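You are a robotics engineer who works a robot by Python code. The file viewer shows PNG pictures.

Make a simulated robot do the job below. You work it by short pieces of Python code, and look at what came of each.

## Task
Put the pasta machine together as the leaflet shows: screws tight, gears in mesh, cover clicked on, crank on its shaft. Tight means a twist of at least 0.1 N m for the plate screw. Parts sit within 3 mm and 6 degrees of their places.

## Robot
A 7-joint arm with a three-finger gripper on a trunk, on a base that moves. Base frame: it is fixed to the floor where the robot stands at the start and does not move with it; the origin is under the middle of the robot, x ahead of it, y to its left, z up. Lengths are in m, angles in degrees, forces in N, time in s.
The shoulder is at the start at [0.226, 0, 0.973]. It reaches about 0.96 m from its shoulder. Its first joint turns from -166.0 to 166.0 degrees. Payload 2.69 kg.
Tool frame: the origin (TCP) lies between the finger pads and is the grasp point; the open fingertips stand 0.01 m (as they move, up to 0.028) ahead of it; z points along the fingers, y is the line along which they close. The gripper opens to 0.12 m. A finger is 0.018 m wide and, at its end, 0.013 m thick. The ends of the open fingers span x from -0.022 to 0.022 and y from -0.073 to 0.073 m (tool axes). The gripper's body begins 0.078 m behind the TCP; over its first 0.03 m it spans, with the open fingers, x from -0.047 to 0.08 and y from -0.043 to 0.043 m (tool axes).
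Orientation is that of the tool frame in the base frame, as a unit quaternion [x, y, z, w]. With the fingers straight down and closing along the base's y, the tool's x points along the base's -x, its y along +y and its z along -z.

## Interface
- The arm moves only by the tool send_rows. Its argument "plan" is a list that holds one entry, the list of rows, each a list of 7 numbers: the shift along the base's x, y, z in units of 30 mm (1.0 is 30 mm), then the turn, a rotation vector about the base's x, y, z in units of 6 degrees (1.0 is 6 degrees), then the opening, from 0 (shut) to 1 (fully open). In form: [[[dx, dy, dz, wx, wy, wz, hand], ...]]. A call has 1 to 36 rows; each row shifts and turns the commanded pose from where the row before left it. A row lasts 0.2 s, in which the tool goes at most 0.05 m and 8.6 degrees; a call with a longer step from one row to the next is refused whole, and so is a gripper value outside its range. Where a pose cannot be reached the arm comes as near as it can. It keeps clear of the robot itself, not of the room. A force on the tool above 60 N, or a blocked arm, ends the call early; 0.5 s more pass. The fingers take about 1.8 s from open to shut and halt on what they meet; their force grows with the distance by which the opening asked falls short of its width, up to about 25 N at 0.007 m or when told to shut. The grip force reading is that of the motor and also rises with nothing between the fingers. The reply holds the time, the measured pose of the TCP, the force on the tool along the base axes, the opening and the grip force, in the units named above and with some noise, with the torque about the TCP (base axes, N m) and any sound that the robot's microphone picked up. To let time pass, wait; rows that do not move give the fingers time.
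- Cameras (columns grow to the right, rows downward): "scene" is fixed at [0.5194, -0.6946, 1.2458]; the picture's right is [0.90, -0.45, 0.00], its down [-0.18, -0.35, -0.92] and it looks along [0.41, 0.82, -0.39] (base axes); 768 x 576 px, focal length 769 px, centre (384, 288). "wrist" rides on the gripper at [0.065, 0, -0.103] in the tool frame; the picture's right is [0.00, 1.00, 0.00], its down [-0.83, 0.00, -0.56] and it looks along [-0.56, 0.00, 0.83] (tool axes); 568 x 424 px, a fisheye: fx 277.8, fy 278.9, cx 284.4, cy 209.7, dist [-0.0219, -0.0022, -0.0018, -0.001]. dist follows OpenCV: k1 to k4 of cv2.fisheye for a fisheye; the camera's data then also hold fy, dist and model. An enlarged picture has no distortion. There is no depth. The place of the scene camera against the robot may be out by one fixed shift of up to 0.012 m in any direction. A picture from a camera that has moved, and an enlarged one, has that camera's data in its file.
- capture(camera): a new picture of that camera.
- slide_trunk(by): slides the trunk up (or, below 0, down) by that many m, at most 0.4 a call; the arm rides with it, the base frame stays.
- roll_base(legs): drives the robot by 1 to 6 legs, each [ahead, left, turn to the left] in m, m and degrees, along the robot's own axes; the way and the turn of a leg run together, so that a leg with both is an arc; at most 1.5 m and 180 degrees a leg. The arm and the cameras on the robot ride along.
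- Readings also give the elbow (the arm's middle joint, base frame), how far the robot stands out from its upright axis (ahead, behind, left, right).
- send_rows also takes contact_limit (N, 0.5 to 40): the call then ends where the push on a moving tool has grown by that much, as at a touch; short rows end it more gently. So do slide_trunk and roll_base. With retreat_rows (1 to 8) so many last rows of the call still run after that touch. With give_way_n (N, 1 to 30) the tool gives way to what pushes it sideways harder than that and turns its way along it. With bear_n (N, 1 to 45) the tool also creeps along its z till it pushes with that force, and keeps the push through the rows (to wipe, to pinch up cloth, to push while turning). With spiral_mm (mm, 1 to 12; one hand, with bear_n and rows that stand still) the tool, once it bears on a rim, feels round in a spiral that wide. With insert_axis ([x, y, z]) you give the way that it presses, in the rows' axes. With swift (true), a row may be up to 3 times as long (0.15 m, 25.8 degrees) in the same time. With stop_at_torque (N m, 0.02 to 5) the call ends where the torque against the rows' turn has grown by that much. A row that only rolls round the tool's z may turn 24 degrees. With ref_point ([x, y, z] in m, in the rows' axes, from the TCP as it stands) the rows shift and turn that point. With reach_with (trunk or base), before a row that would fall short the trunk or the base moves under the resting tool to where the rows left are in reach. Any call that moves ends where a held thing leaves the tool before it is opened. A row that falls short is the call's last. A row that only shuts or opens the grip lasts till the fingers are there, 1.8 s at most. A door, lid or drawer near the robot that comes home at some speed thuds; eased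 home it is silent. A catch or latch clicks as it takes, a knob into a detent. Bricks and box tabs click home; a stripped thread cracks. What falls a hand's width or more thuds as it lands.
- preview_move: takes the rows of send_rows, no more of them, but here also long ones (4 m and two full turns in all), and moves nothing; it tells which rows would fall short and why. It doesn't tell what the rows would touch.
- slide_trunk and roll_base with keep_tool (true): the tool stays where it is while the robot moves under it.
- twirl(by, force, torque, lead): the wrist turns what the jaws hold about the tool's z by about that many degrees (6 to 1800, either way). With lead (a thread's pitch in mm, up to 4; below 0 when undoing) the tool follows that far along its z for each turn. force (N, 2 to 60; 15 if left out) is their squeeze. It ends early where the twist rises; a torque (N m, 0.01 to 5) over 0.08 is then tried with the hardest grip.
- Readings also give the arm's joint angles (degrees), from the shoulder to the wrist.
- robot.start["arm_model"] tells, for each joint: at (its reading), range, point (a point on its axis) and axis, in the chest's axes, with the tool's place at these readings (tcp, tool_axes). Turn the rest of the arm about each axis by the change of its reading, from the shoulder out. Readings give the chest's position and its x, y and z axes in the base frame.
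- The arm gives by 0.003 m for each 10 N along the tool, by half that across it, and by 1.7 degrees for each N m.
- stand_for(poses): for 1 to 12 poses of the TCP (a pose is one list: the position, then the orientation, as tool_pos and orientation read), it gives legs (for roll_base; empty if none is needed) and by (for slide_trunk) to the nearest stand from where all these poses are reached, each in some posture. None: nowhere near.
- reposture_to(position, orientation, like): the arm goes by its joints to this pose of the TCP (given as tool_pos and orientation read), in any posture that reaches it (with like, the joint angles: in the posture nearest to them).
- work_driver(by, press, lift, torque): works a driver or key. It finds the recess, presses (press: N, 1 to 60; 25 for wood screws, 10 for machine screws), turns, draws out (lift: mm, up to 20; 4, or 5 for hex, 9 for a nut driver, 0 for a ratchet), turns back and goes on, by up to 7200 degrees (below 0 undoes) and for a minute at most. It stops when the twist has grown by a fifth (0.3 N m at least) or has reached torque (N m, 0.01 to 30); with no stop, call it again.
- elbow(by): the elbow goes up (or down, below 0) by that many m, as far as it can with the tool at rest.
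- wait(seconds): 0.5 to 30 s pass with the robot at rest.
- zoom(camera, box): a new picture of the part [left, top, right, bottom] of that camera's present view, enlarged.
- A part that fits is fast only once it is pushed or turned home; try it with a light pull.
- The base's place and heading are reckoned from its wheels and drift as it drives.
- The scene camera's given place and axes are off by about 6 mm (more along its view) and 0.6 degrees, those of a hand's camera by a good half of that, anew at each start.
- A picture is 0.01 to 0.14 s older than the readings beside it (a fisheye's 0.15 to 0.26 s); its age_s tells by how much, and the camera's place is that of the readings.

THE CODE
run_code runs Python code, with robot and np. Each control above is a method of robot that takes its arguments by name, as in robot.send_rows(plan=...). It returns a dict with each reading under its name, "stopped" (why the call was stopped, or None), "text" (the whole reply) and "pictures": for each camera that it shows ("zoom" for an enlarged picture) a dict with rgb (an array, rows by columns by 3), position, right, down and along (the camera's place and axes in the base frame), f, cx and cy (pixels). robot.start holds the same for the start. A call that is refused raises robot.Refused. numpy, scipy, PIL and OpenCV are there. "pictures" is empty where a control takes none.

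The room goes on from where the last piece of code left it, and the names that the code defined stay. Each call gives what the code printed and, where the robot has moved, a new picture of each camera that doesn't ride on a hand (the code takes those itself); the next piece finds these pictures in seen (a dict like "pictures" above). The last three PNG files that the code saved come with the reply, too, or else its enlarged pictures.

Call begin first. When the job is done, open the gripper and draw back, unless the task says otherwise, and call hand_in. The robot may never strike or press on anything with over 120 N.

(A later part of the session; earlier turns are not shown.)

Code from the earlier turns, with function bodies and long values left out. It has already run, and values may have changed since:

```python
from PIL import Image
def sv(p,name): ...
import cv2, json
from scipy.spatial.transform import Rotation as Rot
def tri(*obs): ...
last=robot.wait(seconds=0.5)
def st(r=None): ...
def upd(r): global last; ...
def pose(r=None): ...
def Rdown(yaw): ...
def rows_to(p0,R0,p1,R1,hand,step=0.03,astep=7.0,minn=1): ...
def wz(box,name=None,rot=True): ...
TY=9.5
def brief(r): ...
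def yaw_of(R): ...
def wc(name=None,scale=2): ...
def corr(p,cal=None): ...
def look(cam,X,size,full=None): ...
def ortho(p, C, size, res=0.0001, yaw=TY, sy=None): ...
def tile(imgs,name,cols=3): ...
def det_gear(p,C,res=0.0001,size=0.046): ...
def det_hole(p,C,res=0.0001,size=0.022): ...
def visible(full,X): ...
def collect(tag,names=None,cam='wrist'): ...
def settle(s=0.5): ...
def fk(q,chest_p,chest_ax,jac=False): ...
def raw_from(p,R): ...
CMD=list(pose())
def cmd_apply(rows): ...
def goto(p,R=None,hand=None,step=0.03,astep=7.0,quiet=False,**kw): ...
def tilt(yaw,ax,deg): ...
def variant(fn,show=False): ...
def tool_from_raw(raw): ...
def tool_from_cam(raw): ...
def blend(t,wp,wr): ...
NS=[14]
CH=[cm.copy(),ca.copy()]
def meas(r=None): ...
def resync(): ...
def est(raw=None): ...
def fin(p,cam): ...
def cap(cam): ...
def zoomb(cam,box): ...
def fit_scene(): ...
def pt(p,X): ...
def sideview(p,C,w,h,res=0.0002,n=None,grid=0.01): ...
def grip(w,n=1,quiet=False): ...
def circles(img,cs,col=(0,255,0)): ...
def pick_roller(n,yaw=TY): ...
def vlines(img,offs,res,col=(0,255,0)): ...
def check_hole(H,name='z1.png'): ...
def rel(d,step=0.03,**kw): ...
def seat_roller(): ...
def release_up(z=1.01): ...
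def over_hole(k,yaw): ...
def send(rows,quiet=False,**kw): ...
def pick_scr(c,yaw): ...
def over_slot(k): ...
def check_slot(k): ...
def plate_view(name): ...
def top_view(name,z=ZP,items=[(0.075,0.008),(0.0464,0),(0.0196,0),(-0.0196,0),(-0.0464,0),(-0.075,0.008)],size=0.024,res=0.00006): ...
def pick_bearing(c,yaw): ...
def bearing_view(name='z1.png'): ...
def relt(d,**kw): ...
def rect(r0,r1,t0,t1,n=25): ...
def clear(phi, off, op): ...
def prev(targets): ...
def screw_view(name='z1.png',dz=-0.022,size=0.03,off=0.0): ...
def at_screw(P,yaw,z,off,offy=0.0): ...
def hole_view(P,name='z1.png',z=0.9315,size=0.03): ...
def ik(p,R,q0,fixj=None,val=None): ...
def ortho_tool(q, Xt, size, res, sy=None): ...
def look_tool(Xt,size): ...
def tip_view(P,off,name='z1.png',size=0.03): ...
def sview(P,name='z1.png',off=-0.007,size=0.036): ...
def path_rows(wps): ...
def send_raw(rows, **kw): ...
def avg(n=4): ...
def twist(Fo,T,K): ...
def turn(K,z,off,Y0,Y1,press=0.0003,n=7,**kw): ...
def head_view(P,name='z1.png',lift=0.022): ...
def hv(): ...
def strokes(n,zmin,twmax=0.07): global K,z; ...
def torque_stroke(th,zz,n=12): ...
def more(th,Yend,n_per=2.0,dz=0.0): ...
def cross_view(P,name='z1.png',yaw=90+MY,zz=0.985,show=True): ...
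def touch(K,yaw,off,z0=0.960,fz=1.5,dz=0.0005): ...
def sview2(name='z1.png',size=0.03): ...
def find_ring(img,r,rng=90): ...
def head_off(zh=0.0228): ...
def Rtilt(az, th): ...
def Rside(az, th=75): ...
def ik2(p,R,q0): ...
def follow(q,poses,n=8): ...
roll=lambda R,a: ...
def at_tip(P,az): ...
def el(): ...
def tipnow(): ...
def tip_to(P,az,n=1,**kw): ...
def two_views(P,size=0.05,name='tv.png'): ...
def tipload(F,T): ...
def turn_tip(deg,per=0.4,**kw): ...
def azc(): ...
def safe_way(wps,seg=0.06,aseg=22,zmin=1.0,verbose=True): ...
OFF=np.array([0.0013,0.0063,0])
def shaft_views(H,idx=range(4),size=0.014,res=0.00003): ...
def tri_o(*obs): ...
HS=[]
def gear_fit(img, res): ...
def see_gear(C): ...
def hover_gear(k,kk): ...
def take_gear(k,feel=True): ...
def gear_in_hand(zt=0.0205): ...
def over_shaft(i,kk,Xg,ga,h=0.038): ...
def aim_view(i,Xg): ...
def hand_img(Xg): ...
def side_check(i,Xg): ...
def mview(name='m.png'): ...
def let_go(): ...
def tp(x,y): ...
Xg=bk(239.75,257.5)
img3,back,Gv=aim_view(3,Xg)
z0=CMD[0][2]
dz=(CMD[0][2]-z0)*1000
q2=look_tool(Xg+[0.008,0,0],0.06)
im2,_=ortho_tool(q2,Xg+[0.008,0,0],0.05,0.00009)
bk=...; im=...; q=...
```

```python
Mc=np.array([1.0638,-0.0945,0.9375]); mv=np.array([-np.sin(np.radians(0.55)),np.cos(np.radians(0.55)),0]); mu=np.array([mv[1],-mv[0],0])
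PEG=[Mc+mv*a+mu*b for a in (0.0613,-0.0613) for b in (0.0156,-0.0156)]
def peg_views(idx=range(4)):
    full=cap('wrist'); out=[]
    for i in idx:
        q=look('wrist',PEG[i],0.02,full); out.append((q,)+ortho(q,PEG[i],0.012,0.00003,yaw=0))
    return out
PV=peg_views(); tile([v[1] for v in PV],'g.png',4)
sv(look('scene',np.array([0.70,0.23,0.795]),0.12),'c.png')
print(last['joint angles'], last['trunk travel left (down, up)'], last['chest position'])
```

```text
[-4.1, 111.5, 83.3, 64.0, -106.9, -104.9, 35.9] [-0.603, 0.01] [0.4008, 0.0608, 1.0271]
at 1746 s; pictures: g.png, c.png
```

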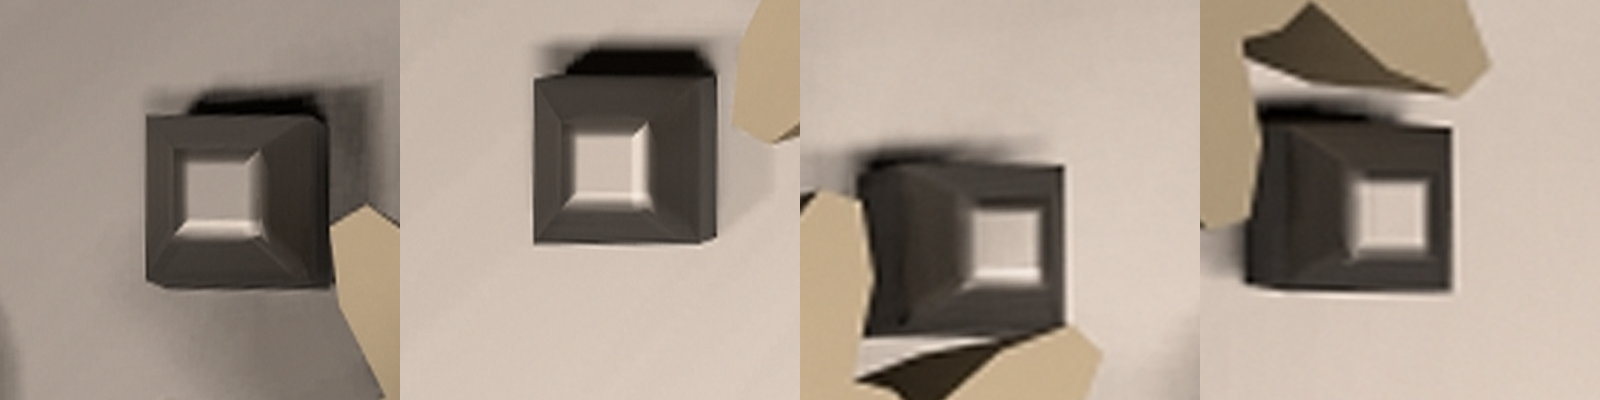

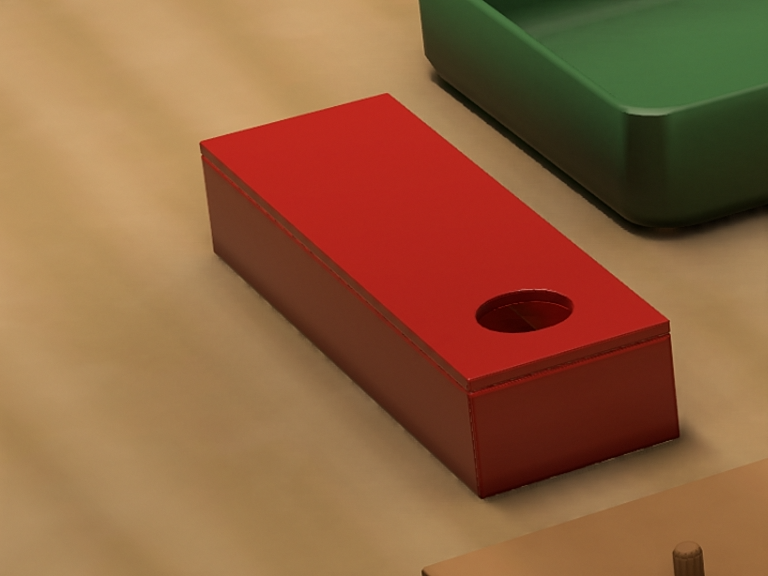

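```python
safe_way([([0.95,-0.05,1.02],-60),([0.90,0.12,1.0],0)],seg=0.12,aseg=30,verbose=True)
r=upd(robot.roll_base(legs=[[-0.06,0,0]])); resync(); brief(r); print(last['robot x, y, heading'])
CH[0]=np.array(last['chest position']); CH[1]=np.array(last['chest axes'])
q=follow(np.array(last['joint angles']),[([0.78,0.24,0.96],Rdown(50)),([0.71,0.26,0.92],Rdown(99.5)),([0.70,0.235,0.82],Rdown(99.5)),([0.8,0.2,1.0],Rdown(40)),([0.95,-0.05,1.03],Rdown(-40)),([1.063,-0.095,1.02],Rdown(-90))])
```

```text
[ 0.9501 -0.0501  1.02  ] (array([0.7721, 0.2551, 1.1812]), [-29.4, 114.4, 75.8, 98.9, -116.4, -99.1, -5.1]) tip [ 1.033 -0.194  0.964]
[0.9    0.12   0.9997] (array([0.6469, 0.3715, 1.1771]), [-59.6, 112.9, 71.3, 113.4, -118.6, -96.5, -49.7]) tip [1.066 0.12  0.944]
t 1752.3 pos [0.8406 0.1101 0.9998] yaw -0.1 F [-0.7, -1.6, 1.3] T [0.0, -0.01, -0.02] w 0.0898 ff 0.0 | stops so far: 1
[0.2143, 0.0279, 9.7]
[ -84.  113.   75.  121. -118.  -90.  -81.] 0.0 [0.45 0.4  1.18]
[ -99.  118.   78.  132. -119.  -79. -123.] 0.0 [0.37 0.38 1.2 ]
[ -94.  115.   93.  140. -104.  -69. -133.] 0.0 [0.4  0.39 1.18]
[ -77.  116.   71.  117. -121.  -94.  -76.] 0.0 [0.49 0.38 1.19]
[ -24.  113.   78.   86. -113. -102.  -17.] 0.0 [0.73 0.22 1.17]
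[  -2.  109.   84.   49. -101. -106.   50.] 0.0 [0.78 0.1  1.15]
at 1752 s; pictures: scene
```

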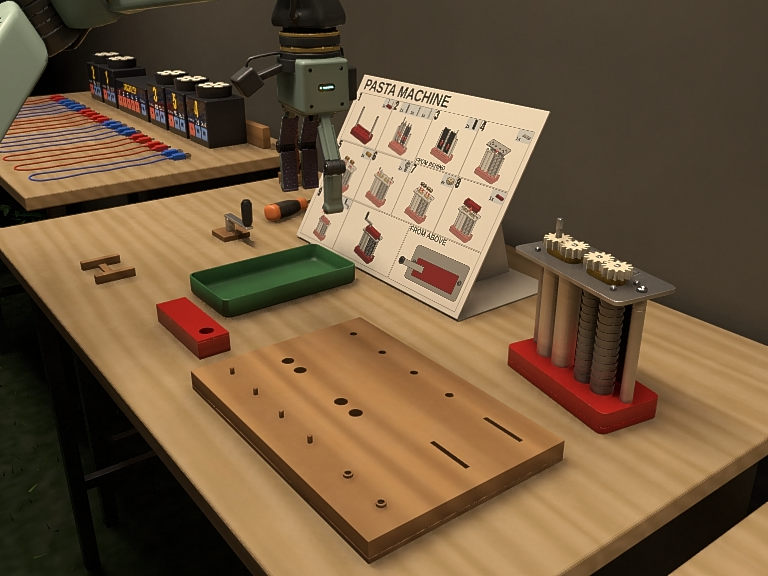

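```python
ok=safe_way([([0.78,0.24,0.96],50),([0.70,0.275,0.92],99.5)],seg=0.08,aseg=25); settle()
Cc=np.array([0.70,0.236,0.808])
qa=look('wrist',Cc,0.17); ima,bka=ortho(qa,Cc,0.17,0.00015,yaw=TY,sy=0.075); Image.fromarray(ima).save('c.png')
qs=look('scene',np.array([0.70,0.23,0.795]),0.12); wc('w.png')
```

```text
[0.7801 0.2398 0.9599] (array([0.4606, 0.4064, 1.1488]), [-82.3, 108.9, 72.8, 120.7, -115.2, -94.2, -82.5]) tip [0.887 0.366 0.904]
[0.7    0.2752 0.9198] (array([0.3566, 0.3968, 1.146 ]), [-99.5, 107.8, 74.5, 132.2, -113.2, -89.0, -125.0]) tip [0.673 0.439 0.864]
at 1758 s; pictures: scene, c.png, w.png
```

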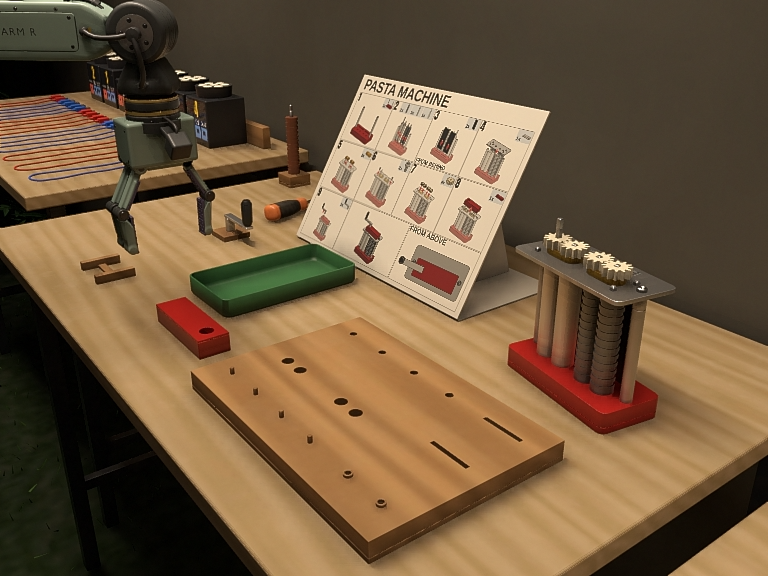

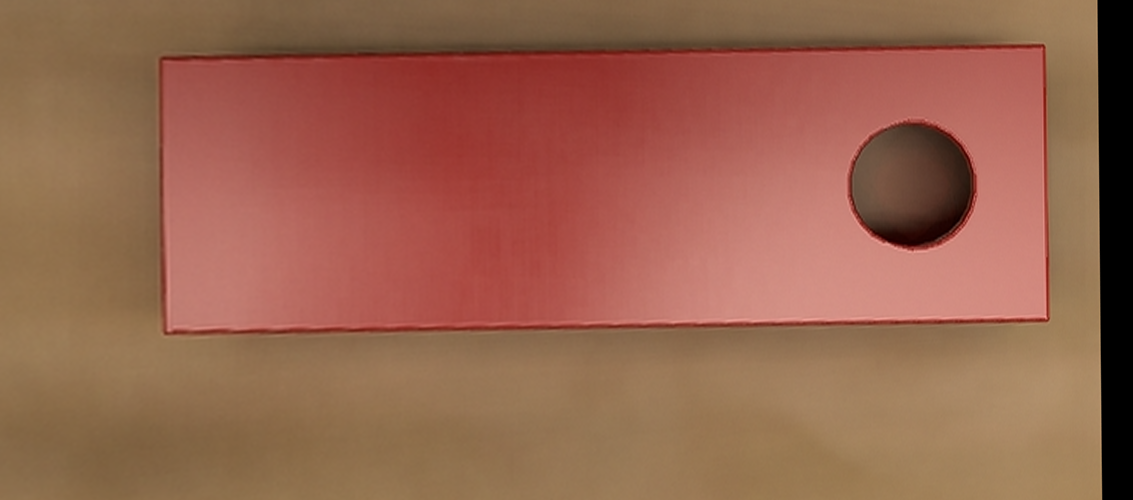

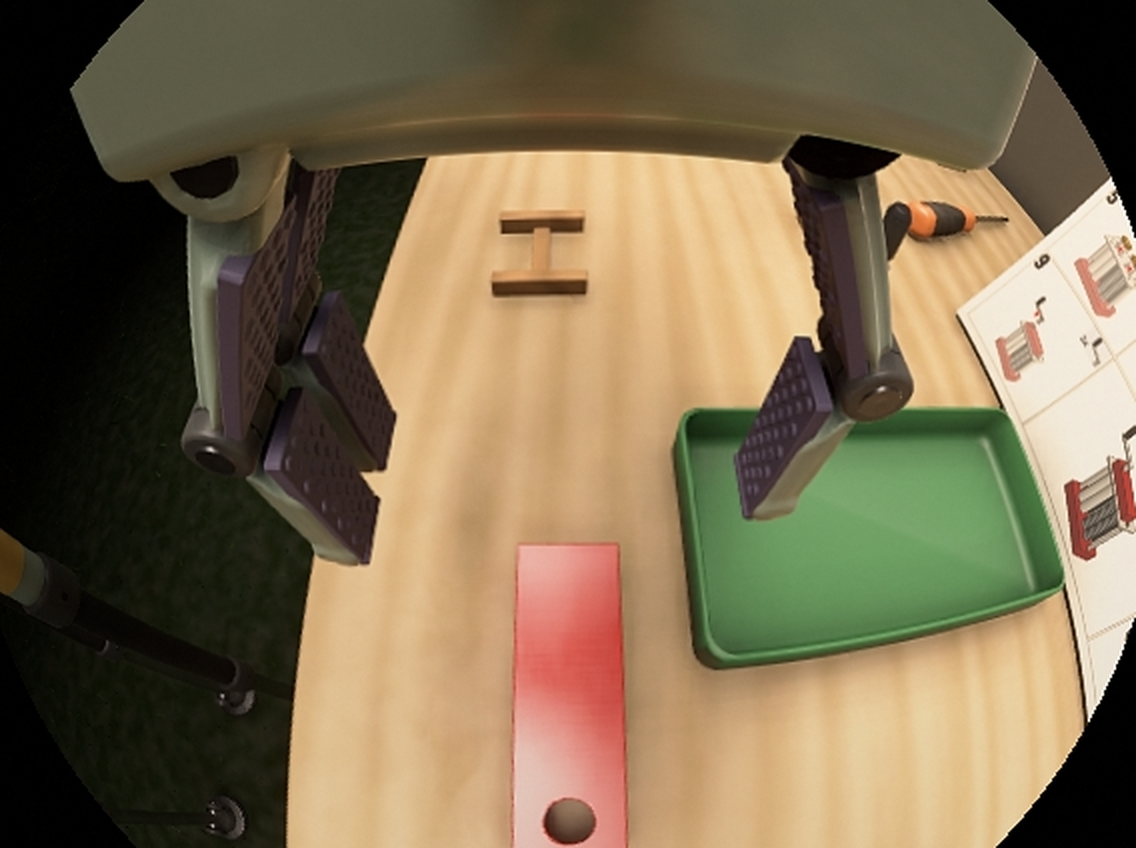

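```python
cs=np.array([bka(*c) for c in ((160,57),(1045,44),(1050,321),(163,335))]); CC=cs.mean(0); d=(cs[0]+cs[3]-cs[1]-cs[2]); CY=np.degrees(np.arctan2(d[1],d[0])); print(CC,CY)
Rc=Rdown(CY)
goto([CC[0],CC[1],0.88],Rc,hand=0.058/0.12,quiet=True); grip(0.058,2,quiet=True)
goto([CC[0],CC[1],0.842],Rc,quiet=True); settle()
p_,R_=est(); print(p_)
def cover_img(zt,res=0.00015):
    q=look_tool([0.005,0,zt],0.19); im,bk=ortho_tool(q,np.array([0,0,zt]),0.08,res,sy=0.15)
    h,w_=im.shape[:2]
    cv2.line(im,(w_//2,0),(w_//2,h),(0,255,0),1); cv2.line(im,(0,h//2),(w_,h//2),(0,255,0),1)
    return im,bk
im,bk=cover_img(p_[2]-0.808); Image.fromarray(im).save('c.png')
```

```text
[0.7099 0.2318 0.808 ] 100.37294940402566
[0.7099 0.2315 0.8423]
at 1761 s; pictures: scene, c.png
```

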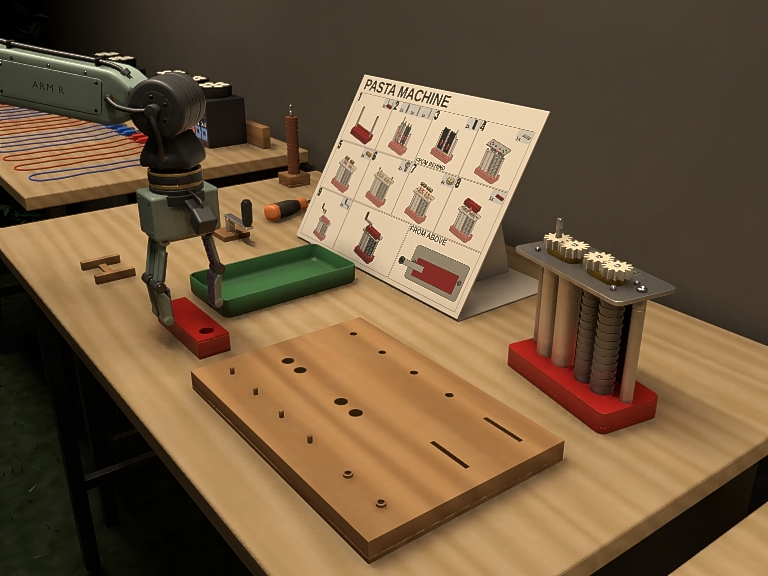

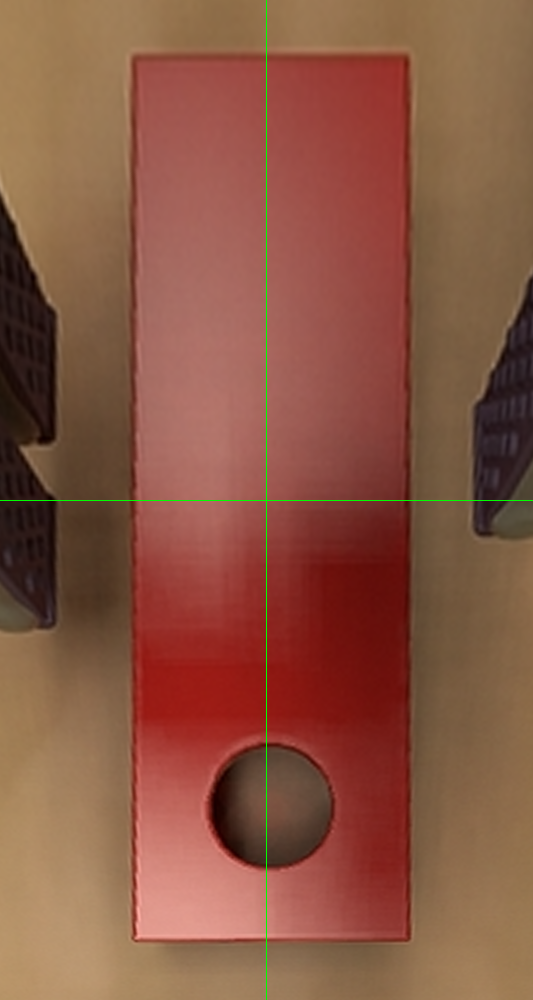

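```python
rel(CMD[1].apply([-0.0003,-0.0005,0]),quiet=True)
r=rel([0,0,0.818-p_[2]],step=0.004,contact_limit=4)
grip(0.046,2,quiet=True); grip(0.0,2); print(avg(1))
rel([0,0,0.006],step=0.002,quiet=True); rel([0,0,0.07],step=0.02); settle()
im,bk=cover_img(0.010); Image.fromarray(im).save('c.png')
p_,R_=est(); sv(look('scene',p_+R_.apply([0,0,0.02])-OFF,0.13),'s.png')
```

```text
t 1763.0 pos [0.7118 0.2315 0.8174] yaw 100.3 F [-0.4, -0.6, -0.4] T [0.02, 0.0, 0.04] w 0.0578 ff 0.0 | stops so far: 1
t 1765.0 pos [0.7106 0.2317 0.8177] yaw 100.3 F [0.9, -1.0, -0.1] T [-0.05, -0.02, 0.02] w 0.0421 ff 24.5 | mean force: [-0.2, -0.1, -0.18] ; stops so far: 1
(array([-0.21, -0.14, -0.1 ]), array([ 0.06, -0.01,  0.  ]))
t 1767.9 pos [0.7105 0.2307 0.8941] yaw 100.3 F [0.1, -0.4, 0.1] T [0.03, 0.02, 0.02] w 0.0421 ff 24.0 | stops so far: 1
at 1768 s; pictures: scene, c.png, s.png
```

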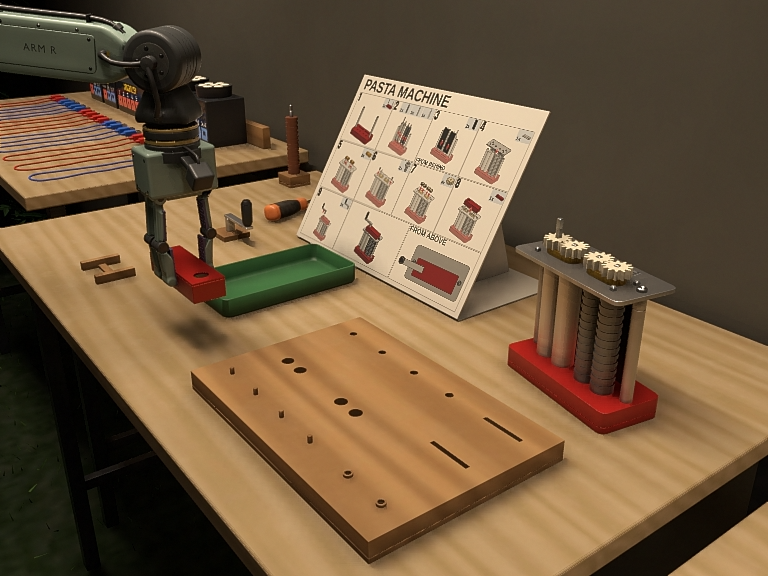

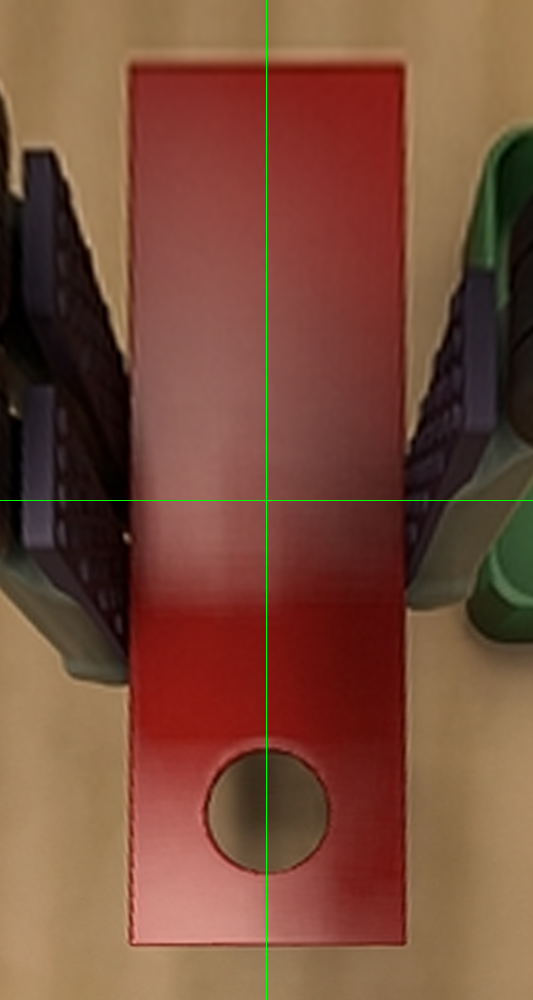

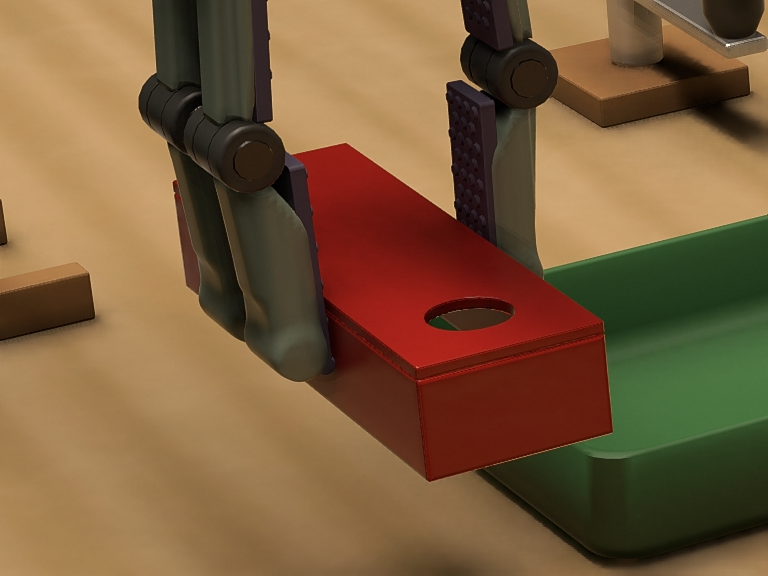

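```python
XH=np.array([0.0466,-0.00015,0.0105])
Rm=Rdown(-90); P=np.array([HS[0][0],HS[0][1],1.025])-np.array([*Rm.apply(XH)[:2],0]); print(P)
ok=safe_way([([0.72,0.24,0.96],95),([0.80,0.19,1.01],40),([0.94,-0.02,1.025],-40),([1.0,-0.09,1.025],-85),(P,Rm)],seg=0.09,aseg=25); settle()
def cover_aim():
    full=cap('wrist'); p_,R_=full['tool']; Hc=p_+R_.apply(XH)
    q=look('wrist',np.array([Hc[0],Hc[1],HS[0][2]]),0.03,full)
    im,bk=ortho(q,np.array([Hc[0],Hc[1],HS[0][2]]),0.02,0.00004,yaw=0); cv2.drawMarker(im,(250,250),(0,255,0),cv2.MARKER_CROSS,30,1)
    im2,bk2=ortho(q,Hc,0.03,0.00006,yaw=0); cv2.drawMarker(im2,(250,250),(0,255,0),cv2.MARKER_CROSS,30,1)
    print('hole',Hc,'tilt',np.degrees(R_.apply([0,0,1])[:2]),'yaw',yaw_of(R_))
    return im,im2
a,b=cover_aim(); tile([a,b],'g.png',2); wc('w.png')
```

```text
[ 1.0636 -0.0947  1.025 ]
[0.72 0.24 0.96] (array([0.4001, 0.4018, 1.1518]), [-92.2, 108.2, 67.9, 129.4, -118.2, -94.5, -127.3]) tip [0.706 0.405 0.904]
[0.8  0.19 1.01] (array([0.527 , 0.3995, 1.1384]), [-71.0, 105.5, 64.2, 116.6, -116.0, -104.7, -82.7]) tip [0.927 0.296 0.954]
[ 0.94   -0.0201  1.025 ] (array([0.7287, 0.2475, 1.1456]), [-28.0, 107.6, 72.5, 89.7, -108.5, -106.9, -17.4]) tip [ 1.067 -0.127  0.969]
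[ 1.     -0.0901  1.025 ] (array([0.7706, 0.1614, 1.1356]), [-11.6, 106.0, 74.9, 70.9, -100.9, -109.0, 31.5]) tip [ 1.014 -0.255  0.969]
[ 1.0636 -0.0947  1.025 ] (array([0.7833, 0.0971, 1.1362]), [-1.2, 106.3, 77.9, 49.0, -94.5, -109.4, 49.3]) tip [ 1.063 -0.26   0.969]
hole [ 1.0634 -0.048   1.0143] tilt [0.252 0.104] yaw -89.90264175992506
at 1781 s; pictures: scene, g.png, w.png
```

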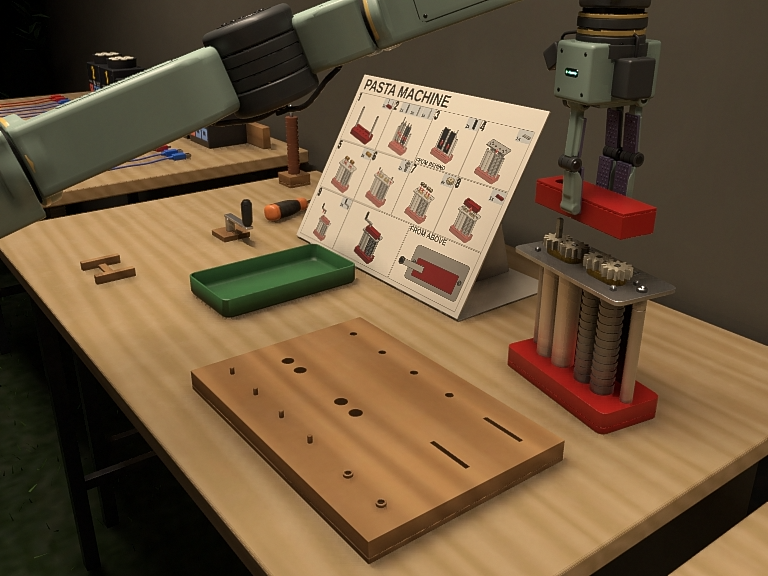

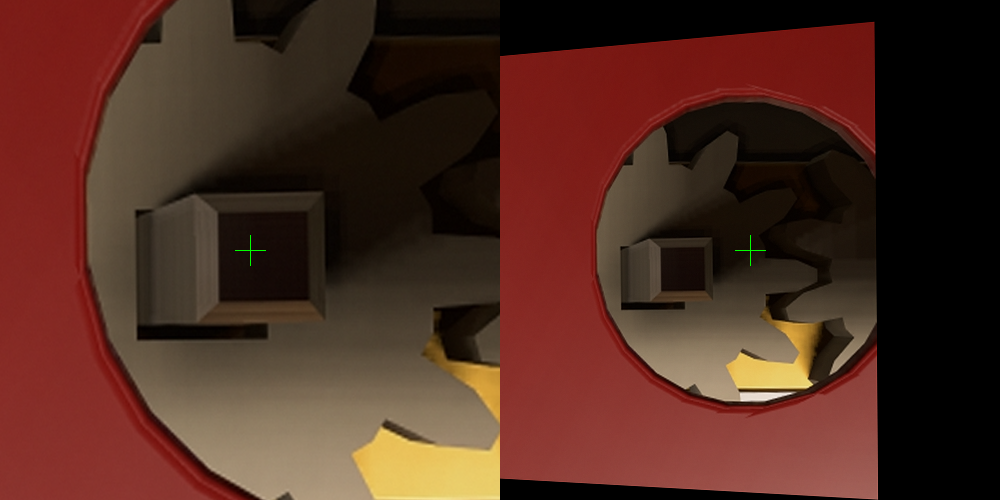

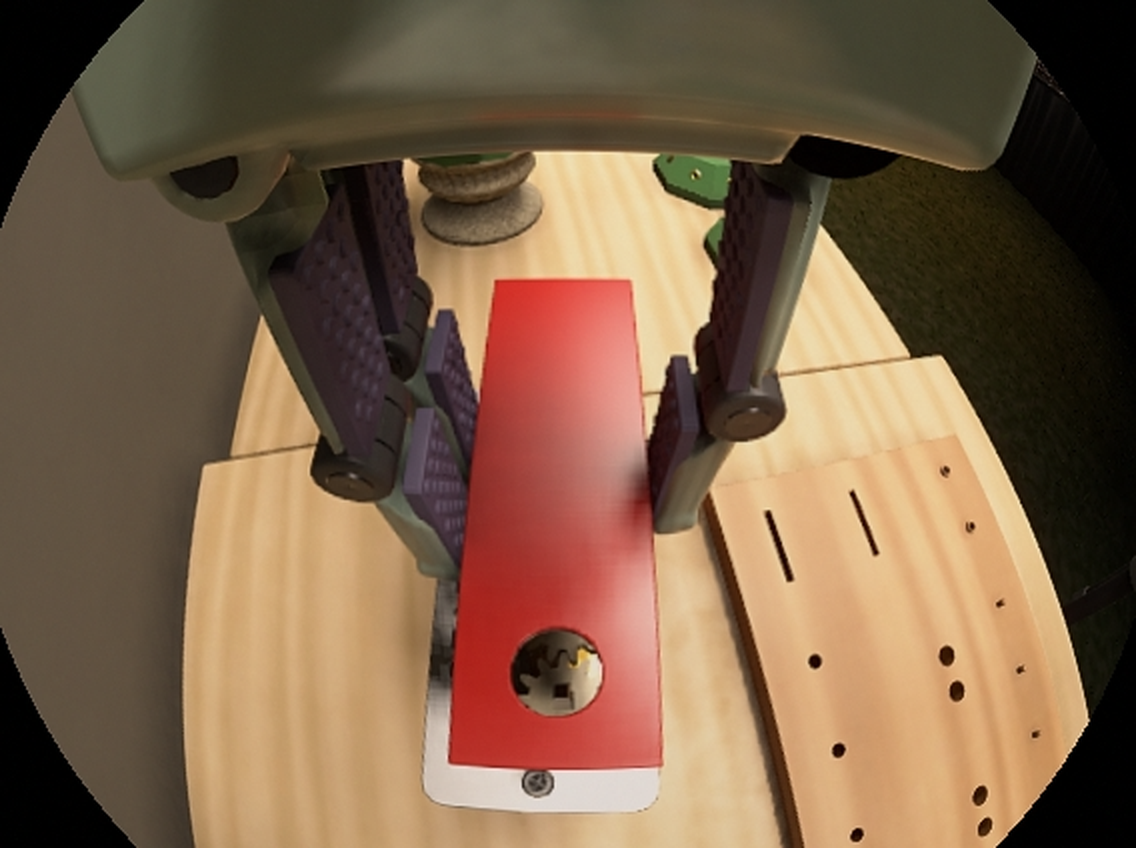

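```python
rel([-0.00075,-0.0012,0],quiet=True); settle()
full=cap('wrist'); p_,R_=full['tool']
Cp=np.array([1.072,-0.06,0.9315]); q=look('wrist',Cp,0.15,full)
im,bk=ortho(q,Cp,0.12,0.00012,yaw=0,sy=0.1)
Image.fromarray(im).save('c.png')
g=cv2.GaussianBlur(im.astype(np.float32),(0,0),1.2)
# plate's left end edge (vertical in picture) and rear edge (horizontal)
def edge_fit(ch,rows,cols,axis):
    sub=ch[rows[0]:rows[1],cols[0]:cols[1]]; d=np.abs(np.gradient(sub,axis=axis)); k=d.argmax(axis)
    t=np.arange(len(k)); m=np.ones(len(k),bool)
    for it in range(4):
        c=np.polyfit(t[m],k[m],1); e=k-np.polyval(c,t); m=np.abs(e)<max(1,2*np.std(e[m]))
    return np.degrees(np.arctan(c[0])),np.polyval(c,len(k)/2)+(rows[0] if axis==0 else cols[0]),m.mean()
print(im.shape)
print('end',edge_fit(g[...,2],(170,660),(20,120),1),'rear',edge_fit(g[...,2],(40,120),(170,640),0), yaw_of(R_))
imc,bkc=ortho(q,p_+R_.apply([0.03,0,0.0105]),0.08,0.0001,yaw=0,sy=0.06); gc=cv2.GaussianBlur(imc.astype(np.float32),(0,0),1.2)
print('cover end',edge_fit(gc[...,1],(120,480),(10,70),1),'rear',edge_fit(gc[...,1],(60,120),(60,400),0),'front',edge_fit(gc[...,1],(480,540),(60,500),0))
Image.fromarray(imc).save('g.png')
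```

```text
(833, 1000, 3)
end (np.float64(-0.07195756522870346), np.float64(73.87956319651362), np.float64(0.9734693877551021)) rear (np.float64(-0.44787962451929236), np.float64(91.50668493134742), np.float64(0.8957446808510638)) -89.90570714245383
cover end (np.float64(0.05963050442460665), np.float64(30.158652369627536), np.float64(0.9555555555555556)) rear (np.float64(-1.3910618540338793), np.float64(89.50517999015507), np.float64(0.9794117647058823)) front (np.float64(-0.1717847570863969), np.float64(510.4268360235879), np.float64(0.9409090909090909))
at 1782 s; pictures: scene, c.png, g.png
```

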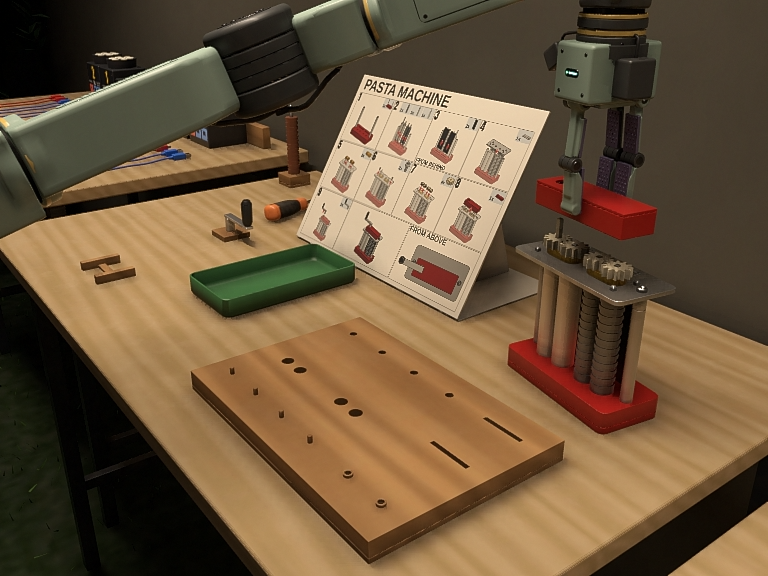

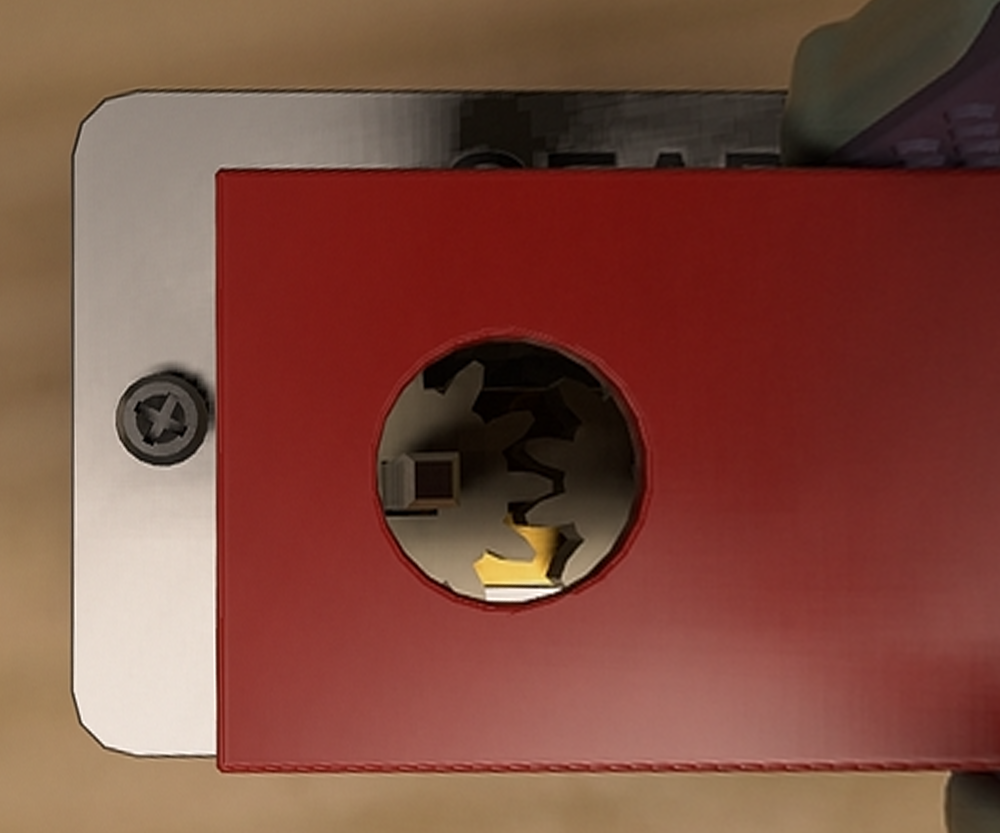

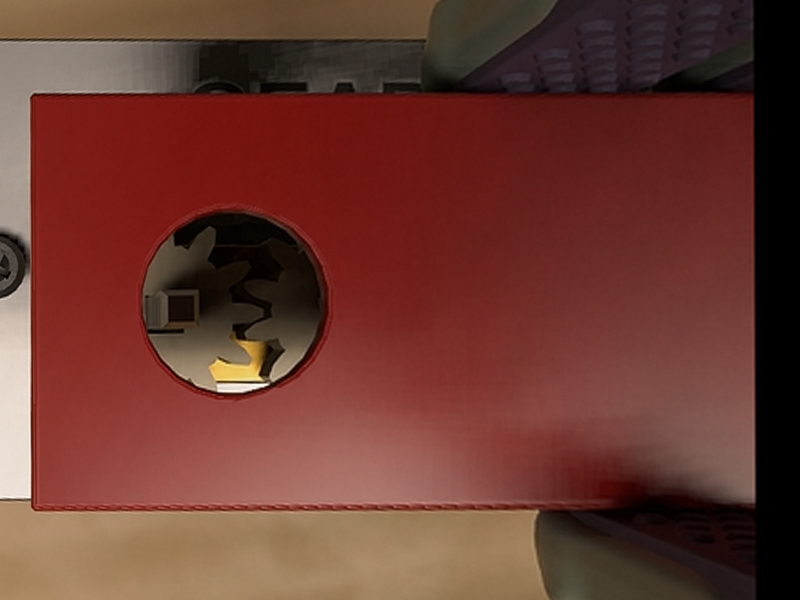

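```python
Hc=CMD[0]+CMD[1].apply(XH); Rz=Rot.from_euler('z',-0.15,degrees=True)
goto(Hc+Rz.apply(CMD[0]-Hc),Rz*CMD[1],quiet=True)
z0=CMD[0][2]
r=rel([0,0,-0.030],step=0.008,contact_limit=2.5)
if not r['stopped']: r=rel([0,0,-0.016],step=0.002,contact_limit=2.5)
settle(); print((CMD[0][2]-z0)*1000)
def corner_views():
    full=cap('scene'); ims=[]
    for k in (1,3,2):
        X=PEG[k]-OFF; q=look('scene',X+[0,0,0.004],0.04,full); ims.append(sideview(q,X+[0,0,0.004],0.03,0.03,0.00006)[0])
    return ims
tile(corner_views(),'g.png',3); mview()
```

```text
t 1783.9 pos [ 1.062  -0.0948  0.9947] yaw -90.0 F [0.5, 0.1, -0.3] T [0.0, -0.01, 0.01] w 0.0421 ff 25.1 | stops so far: 1
t 1786.2 pos [ 1.0628 -0.0954  0.9789] yaw -89.9 F [0.1, -0.6, -0.5] T [0.04, 0.01, 0.01] w 0.0421 ff 24.6 | stops so far: 1
-46.02648054568215
at 1787 s; pictures: scene, g.png, m.png
```

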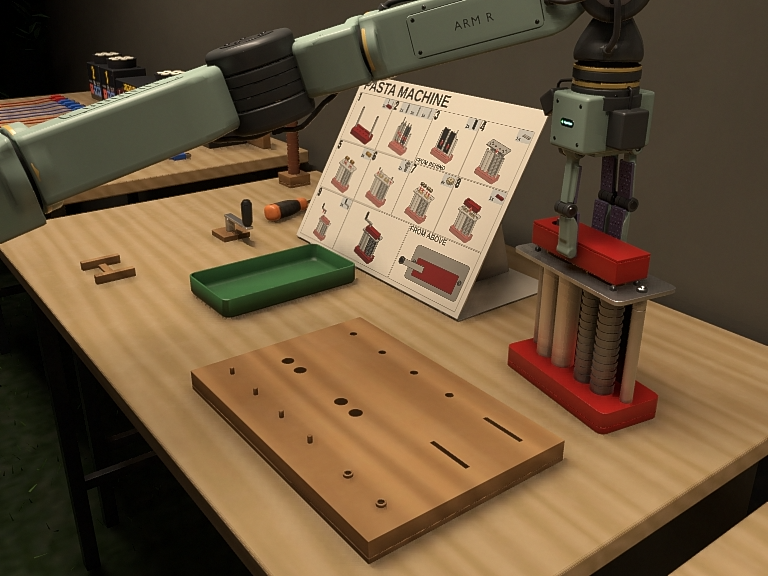

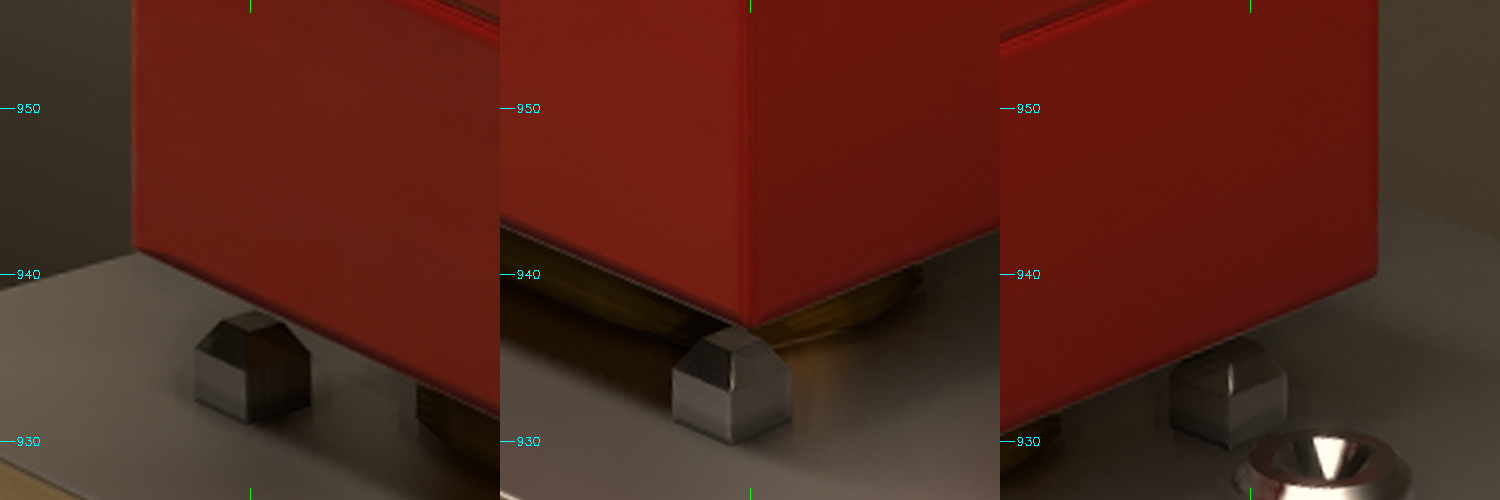

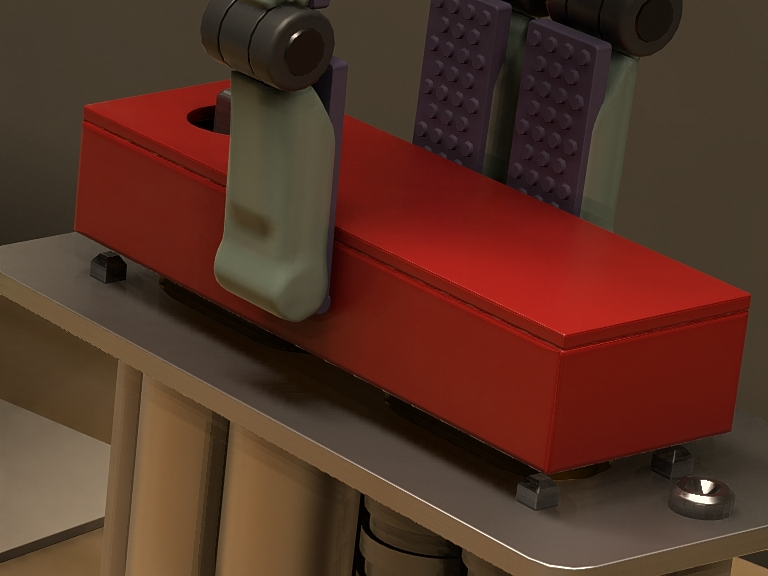

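```python
Hc=CMD[0]+CMD[1].apply([0.06,0,0]); Rz=Rot.from_euler('z',-0.35,degrees=True)
goto(Hc+Rz.apply(CMD[0]-Hc)+[0,0.0007,0],Rz*CMD[1],quiet=True)
rel([0,0,-0.002],step=0.001,quiet=True); settle()
A=corner_views()
z0=CMD[0][2]
r=rel([0,0,-0.010],step=0.0007,contact_limit=3); print((CMD[0][2]-z0)*1000, avg(2))
B=corner_views(); tile(A+B,'g.png',3)
```

```text
t 1791.6 pos [ 1.0636 -0.0954  0.9688] yaw -90.3 F [1.1, -0.6, 0.0] T [-0.15, 0.03, 0.11] w 0.0421 ff 25.0 | heard: snap ; stops so far: 1 ; stopped in row 13: the force on the tool changed by as much as was asked; the commanded pose now lies on the row's line, as far along as the tool got
-7.168516482739751 (array([ 1.465, -0.05 , -0.015]), array([-0.055,  0.12 ,  0.11 ]))
at 1793 s; pictures: scene, g.png
```

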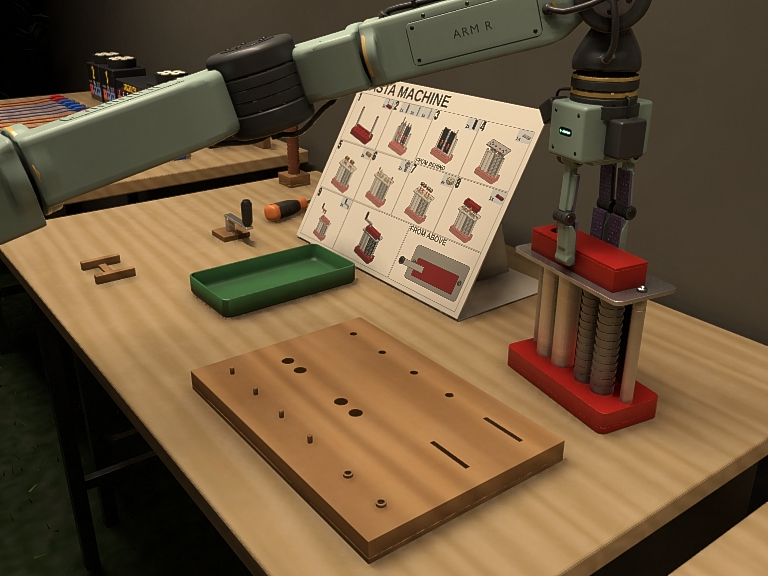

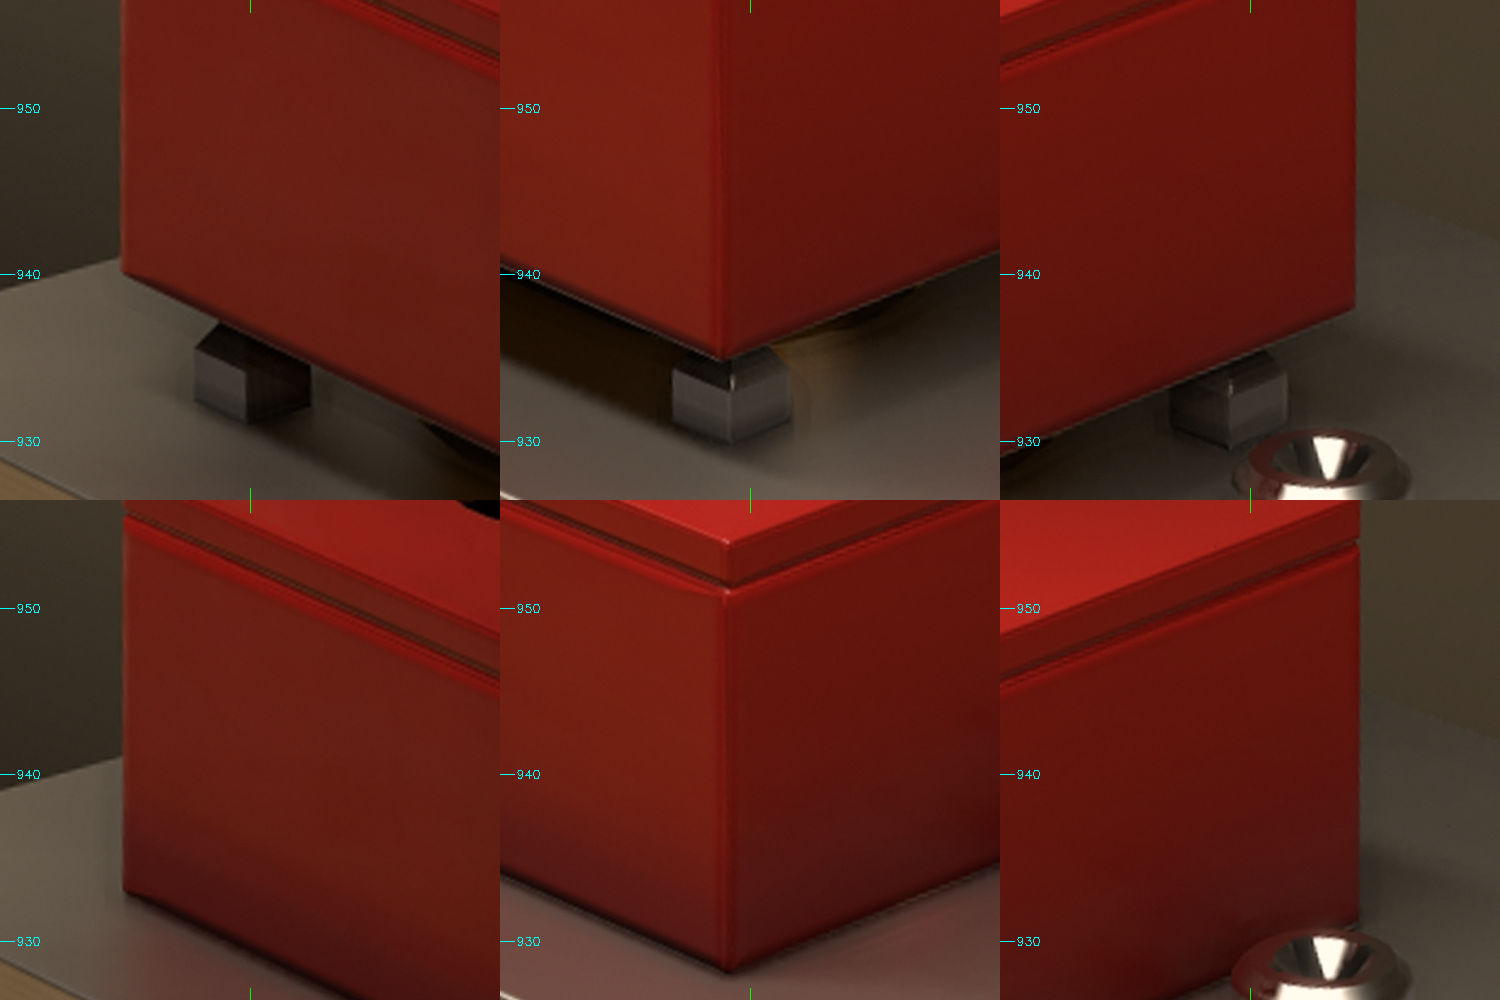

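```python
z1=CMD[0][2]
r=rel([0,0,-0.005],step=0.0007,contact_limit=10); print('push',(CMD[0][2]-z1)*1000)
z2=CMD[0][2]
r=rel([0,0,0.004],step=0.0005,contact_limit=3); print('pull',(CMD[0][2]-z2)*1000,avg(2))
B=corner_views(); tile(B,'g.png',3)
```

```text
!! off cmd by [1.3667 0.4799 4.4264]
t 1794.5 pos [ 1.0636 -0.0954  0.9688] yaw -90.3 F [2.8, 0.0, 8.4] T [0.0, 0.13, 0.05] w 0.0421 ff 24.6 | stops so far: 1
push -4.999999999999893
t 1796.6 pos [ 1.0636 -0.0954  0.9688] yaw -90.3 F [1.4, -0.1, -0.5] T [-0.09, 0.07, 0.1] w 0.0421 ff 24.5 | stops so far: 1 ; stopped in row 8: the force on the tool changed by as much as was asked; the commanded pose now lies on the row's line, as far along as the tool got
pull 4.725972356197428 (array([1.465, 1.565, 0.385]), array([-0.1  ,  0.11 ,  0.075]))
at 1798 s; pictures: scene, g.png
```

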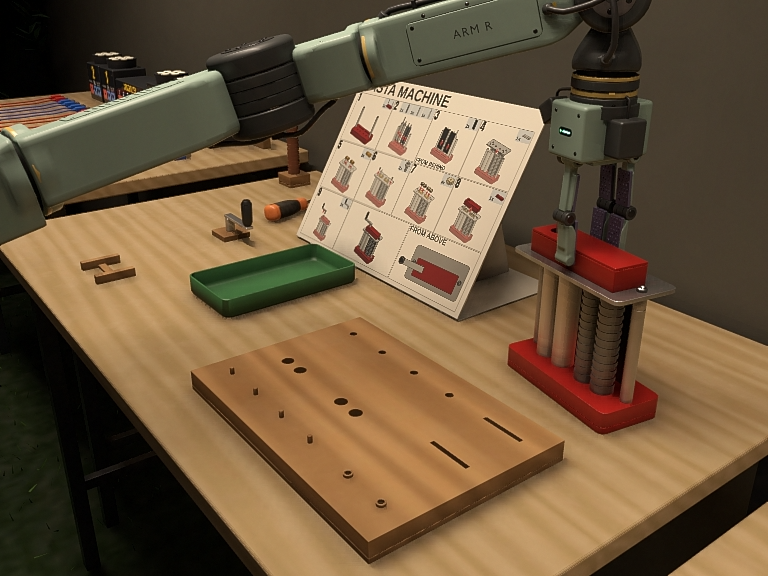

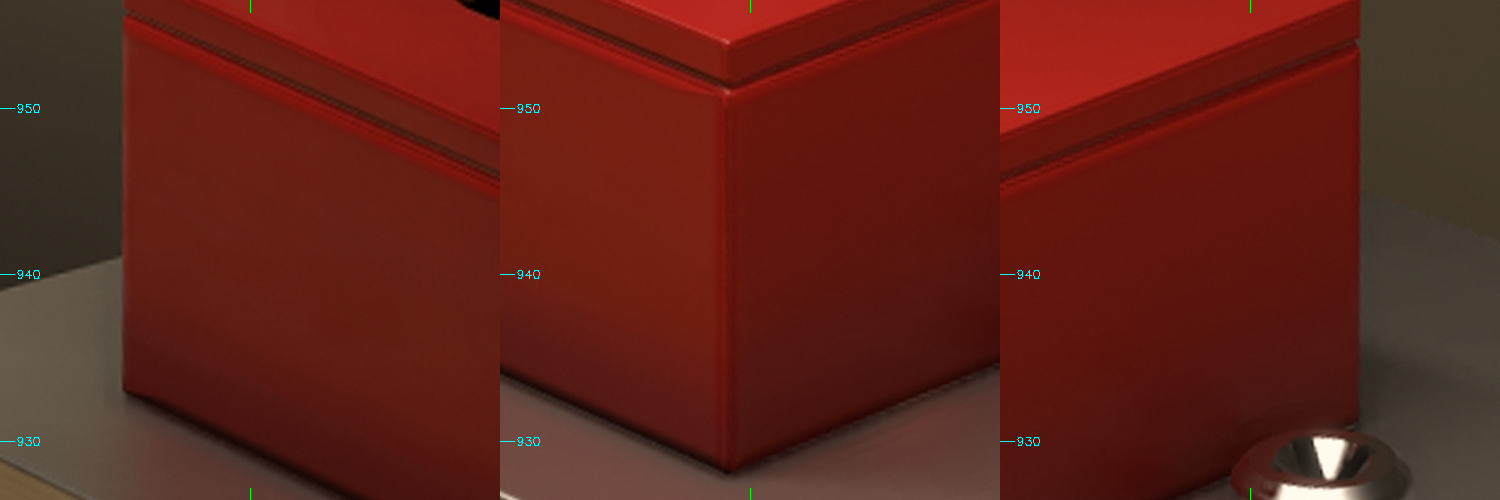

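```python
for i in range(3):
    rel([0,0,0.0006],step=0.0003,quiet=True); Fo,To=avg(1); print(i,Fo,last['tool_pos'],[l for l in last['text'].split('\n') if 'heard' in l])
    if Fo[2]<-2.5: break
B=corner_views(); tile(B,'g.png',3)
rel([0,0,-0.0006*(i+1)-0.001],step=0.0005,quiet=True); print(avg(1))
```

```text
0 [ 1.49  2.26 -1.57] [1.0636, -0.0954, 0.9688] []
1 [ 1.67  2.65 -1.48] [1.0636, -0.0954, 0.9688] []
2 [ 0.43  2.88 -5.08] [1.0636, -0.0954, 0.9688] []
(array([1.56, 1.62, 1.93]), array([-0.03,  0.1 ,  0.09]))
at 1803 s; pictures: scene, g.png
```

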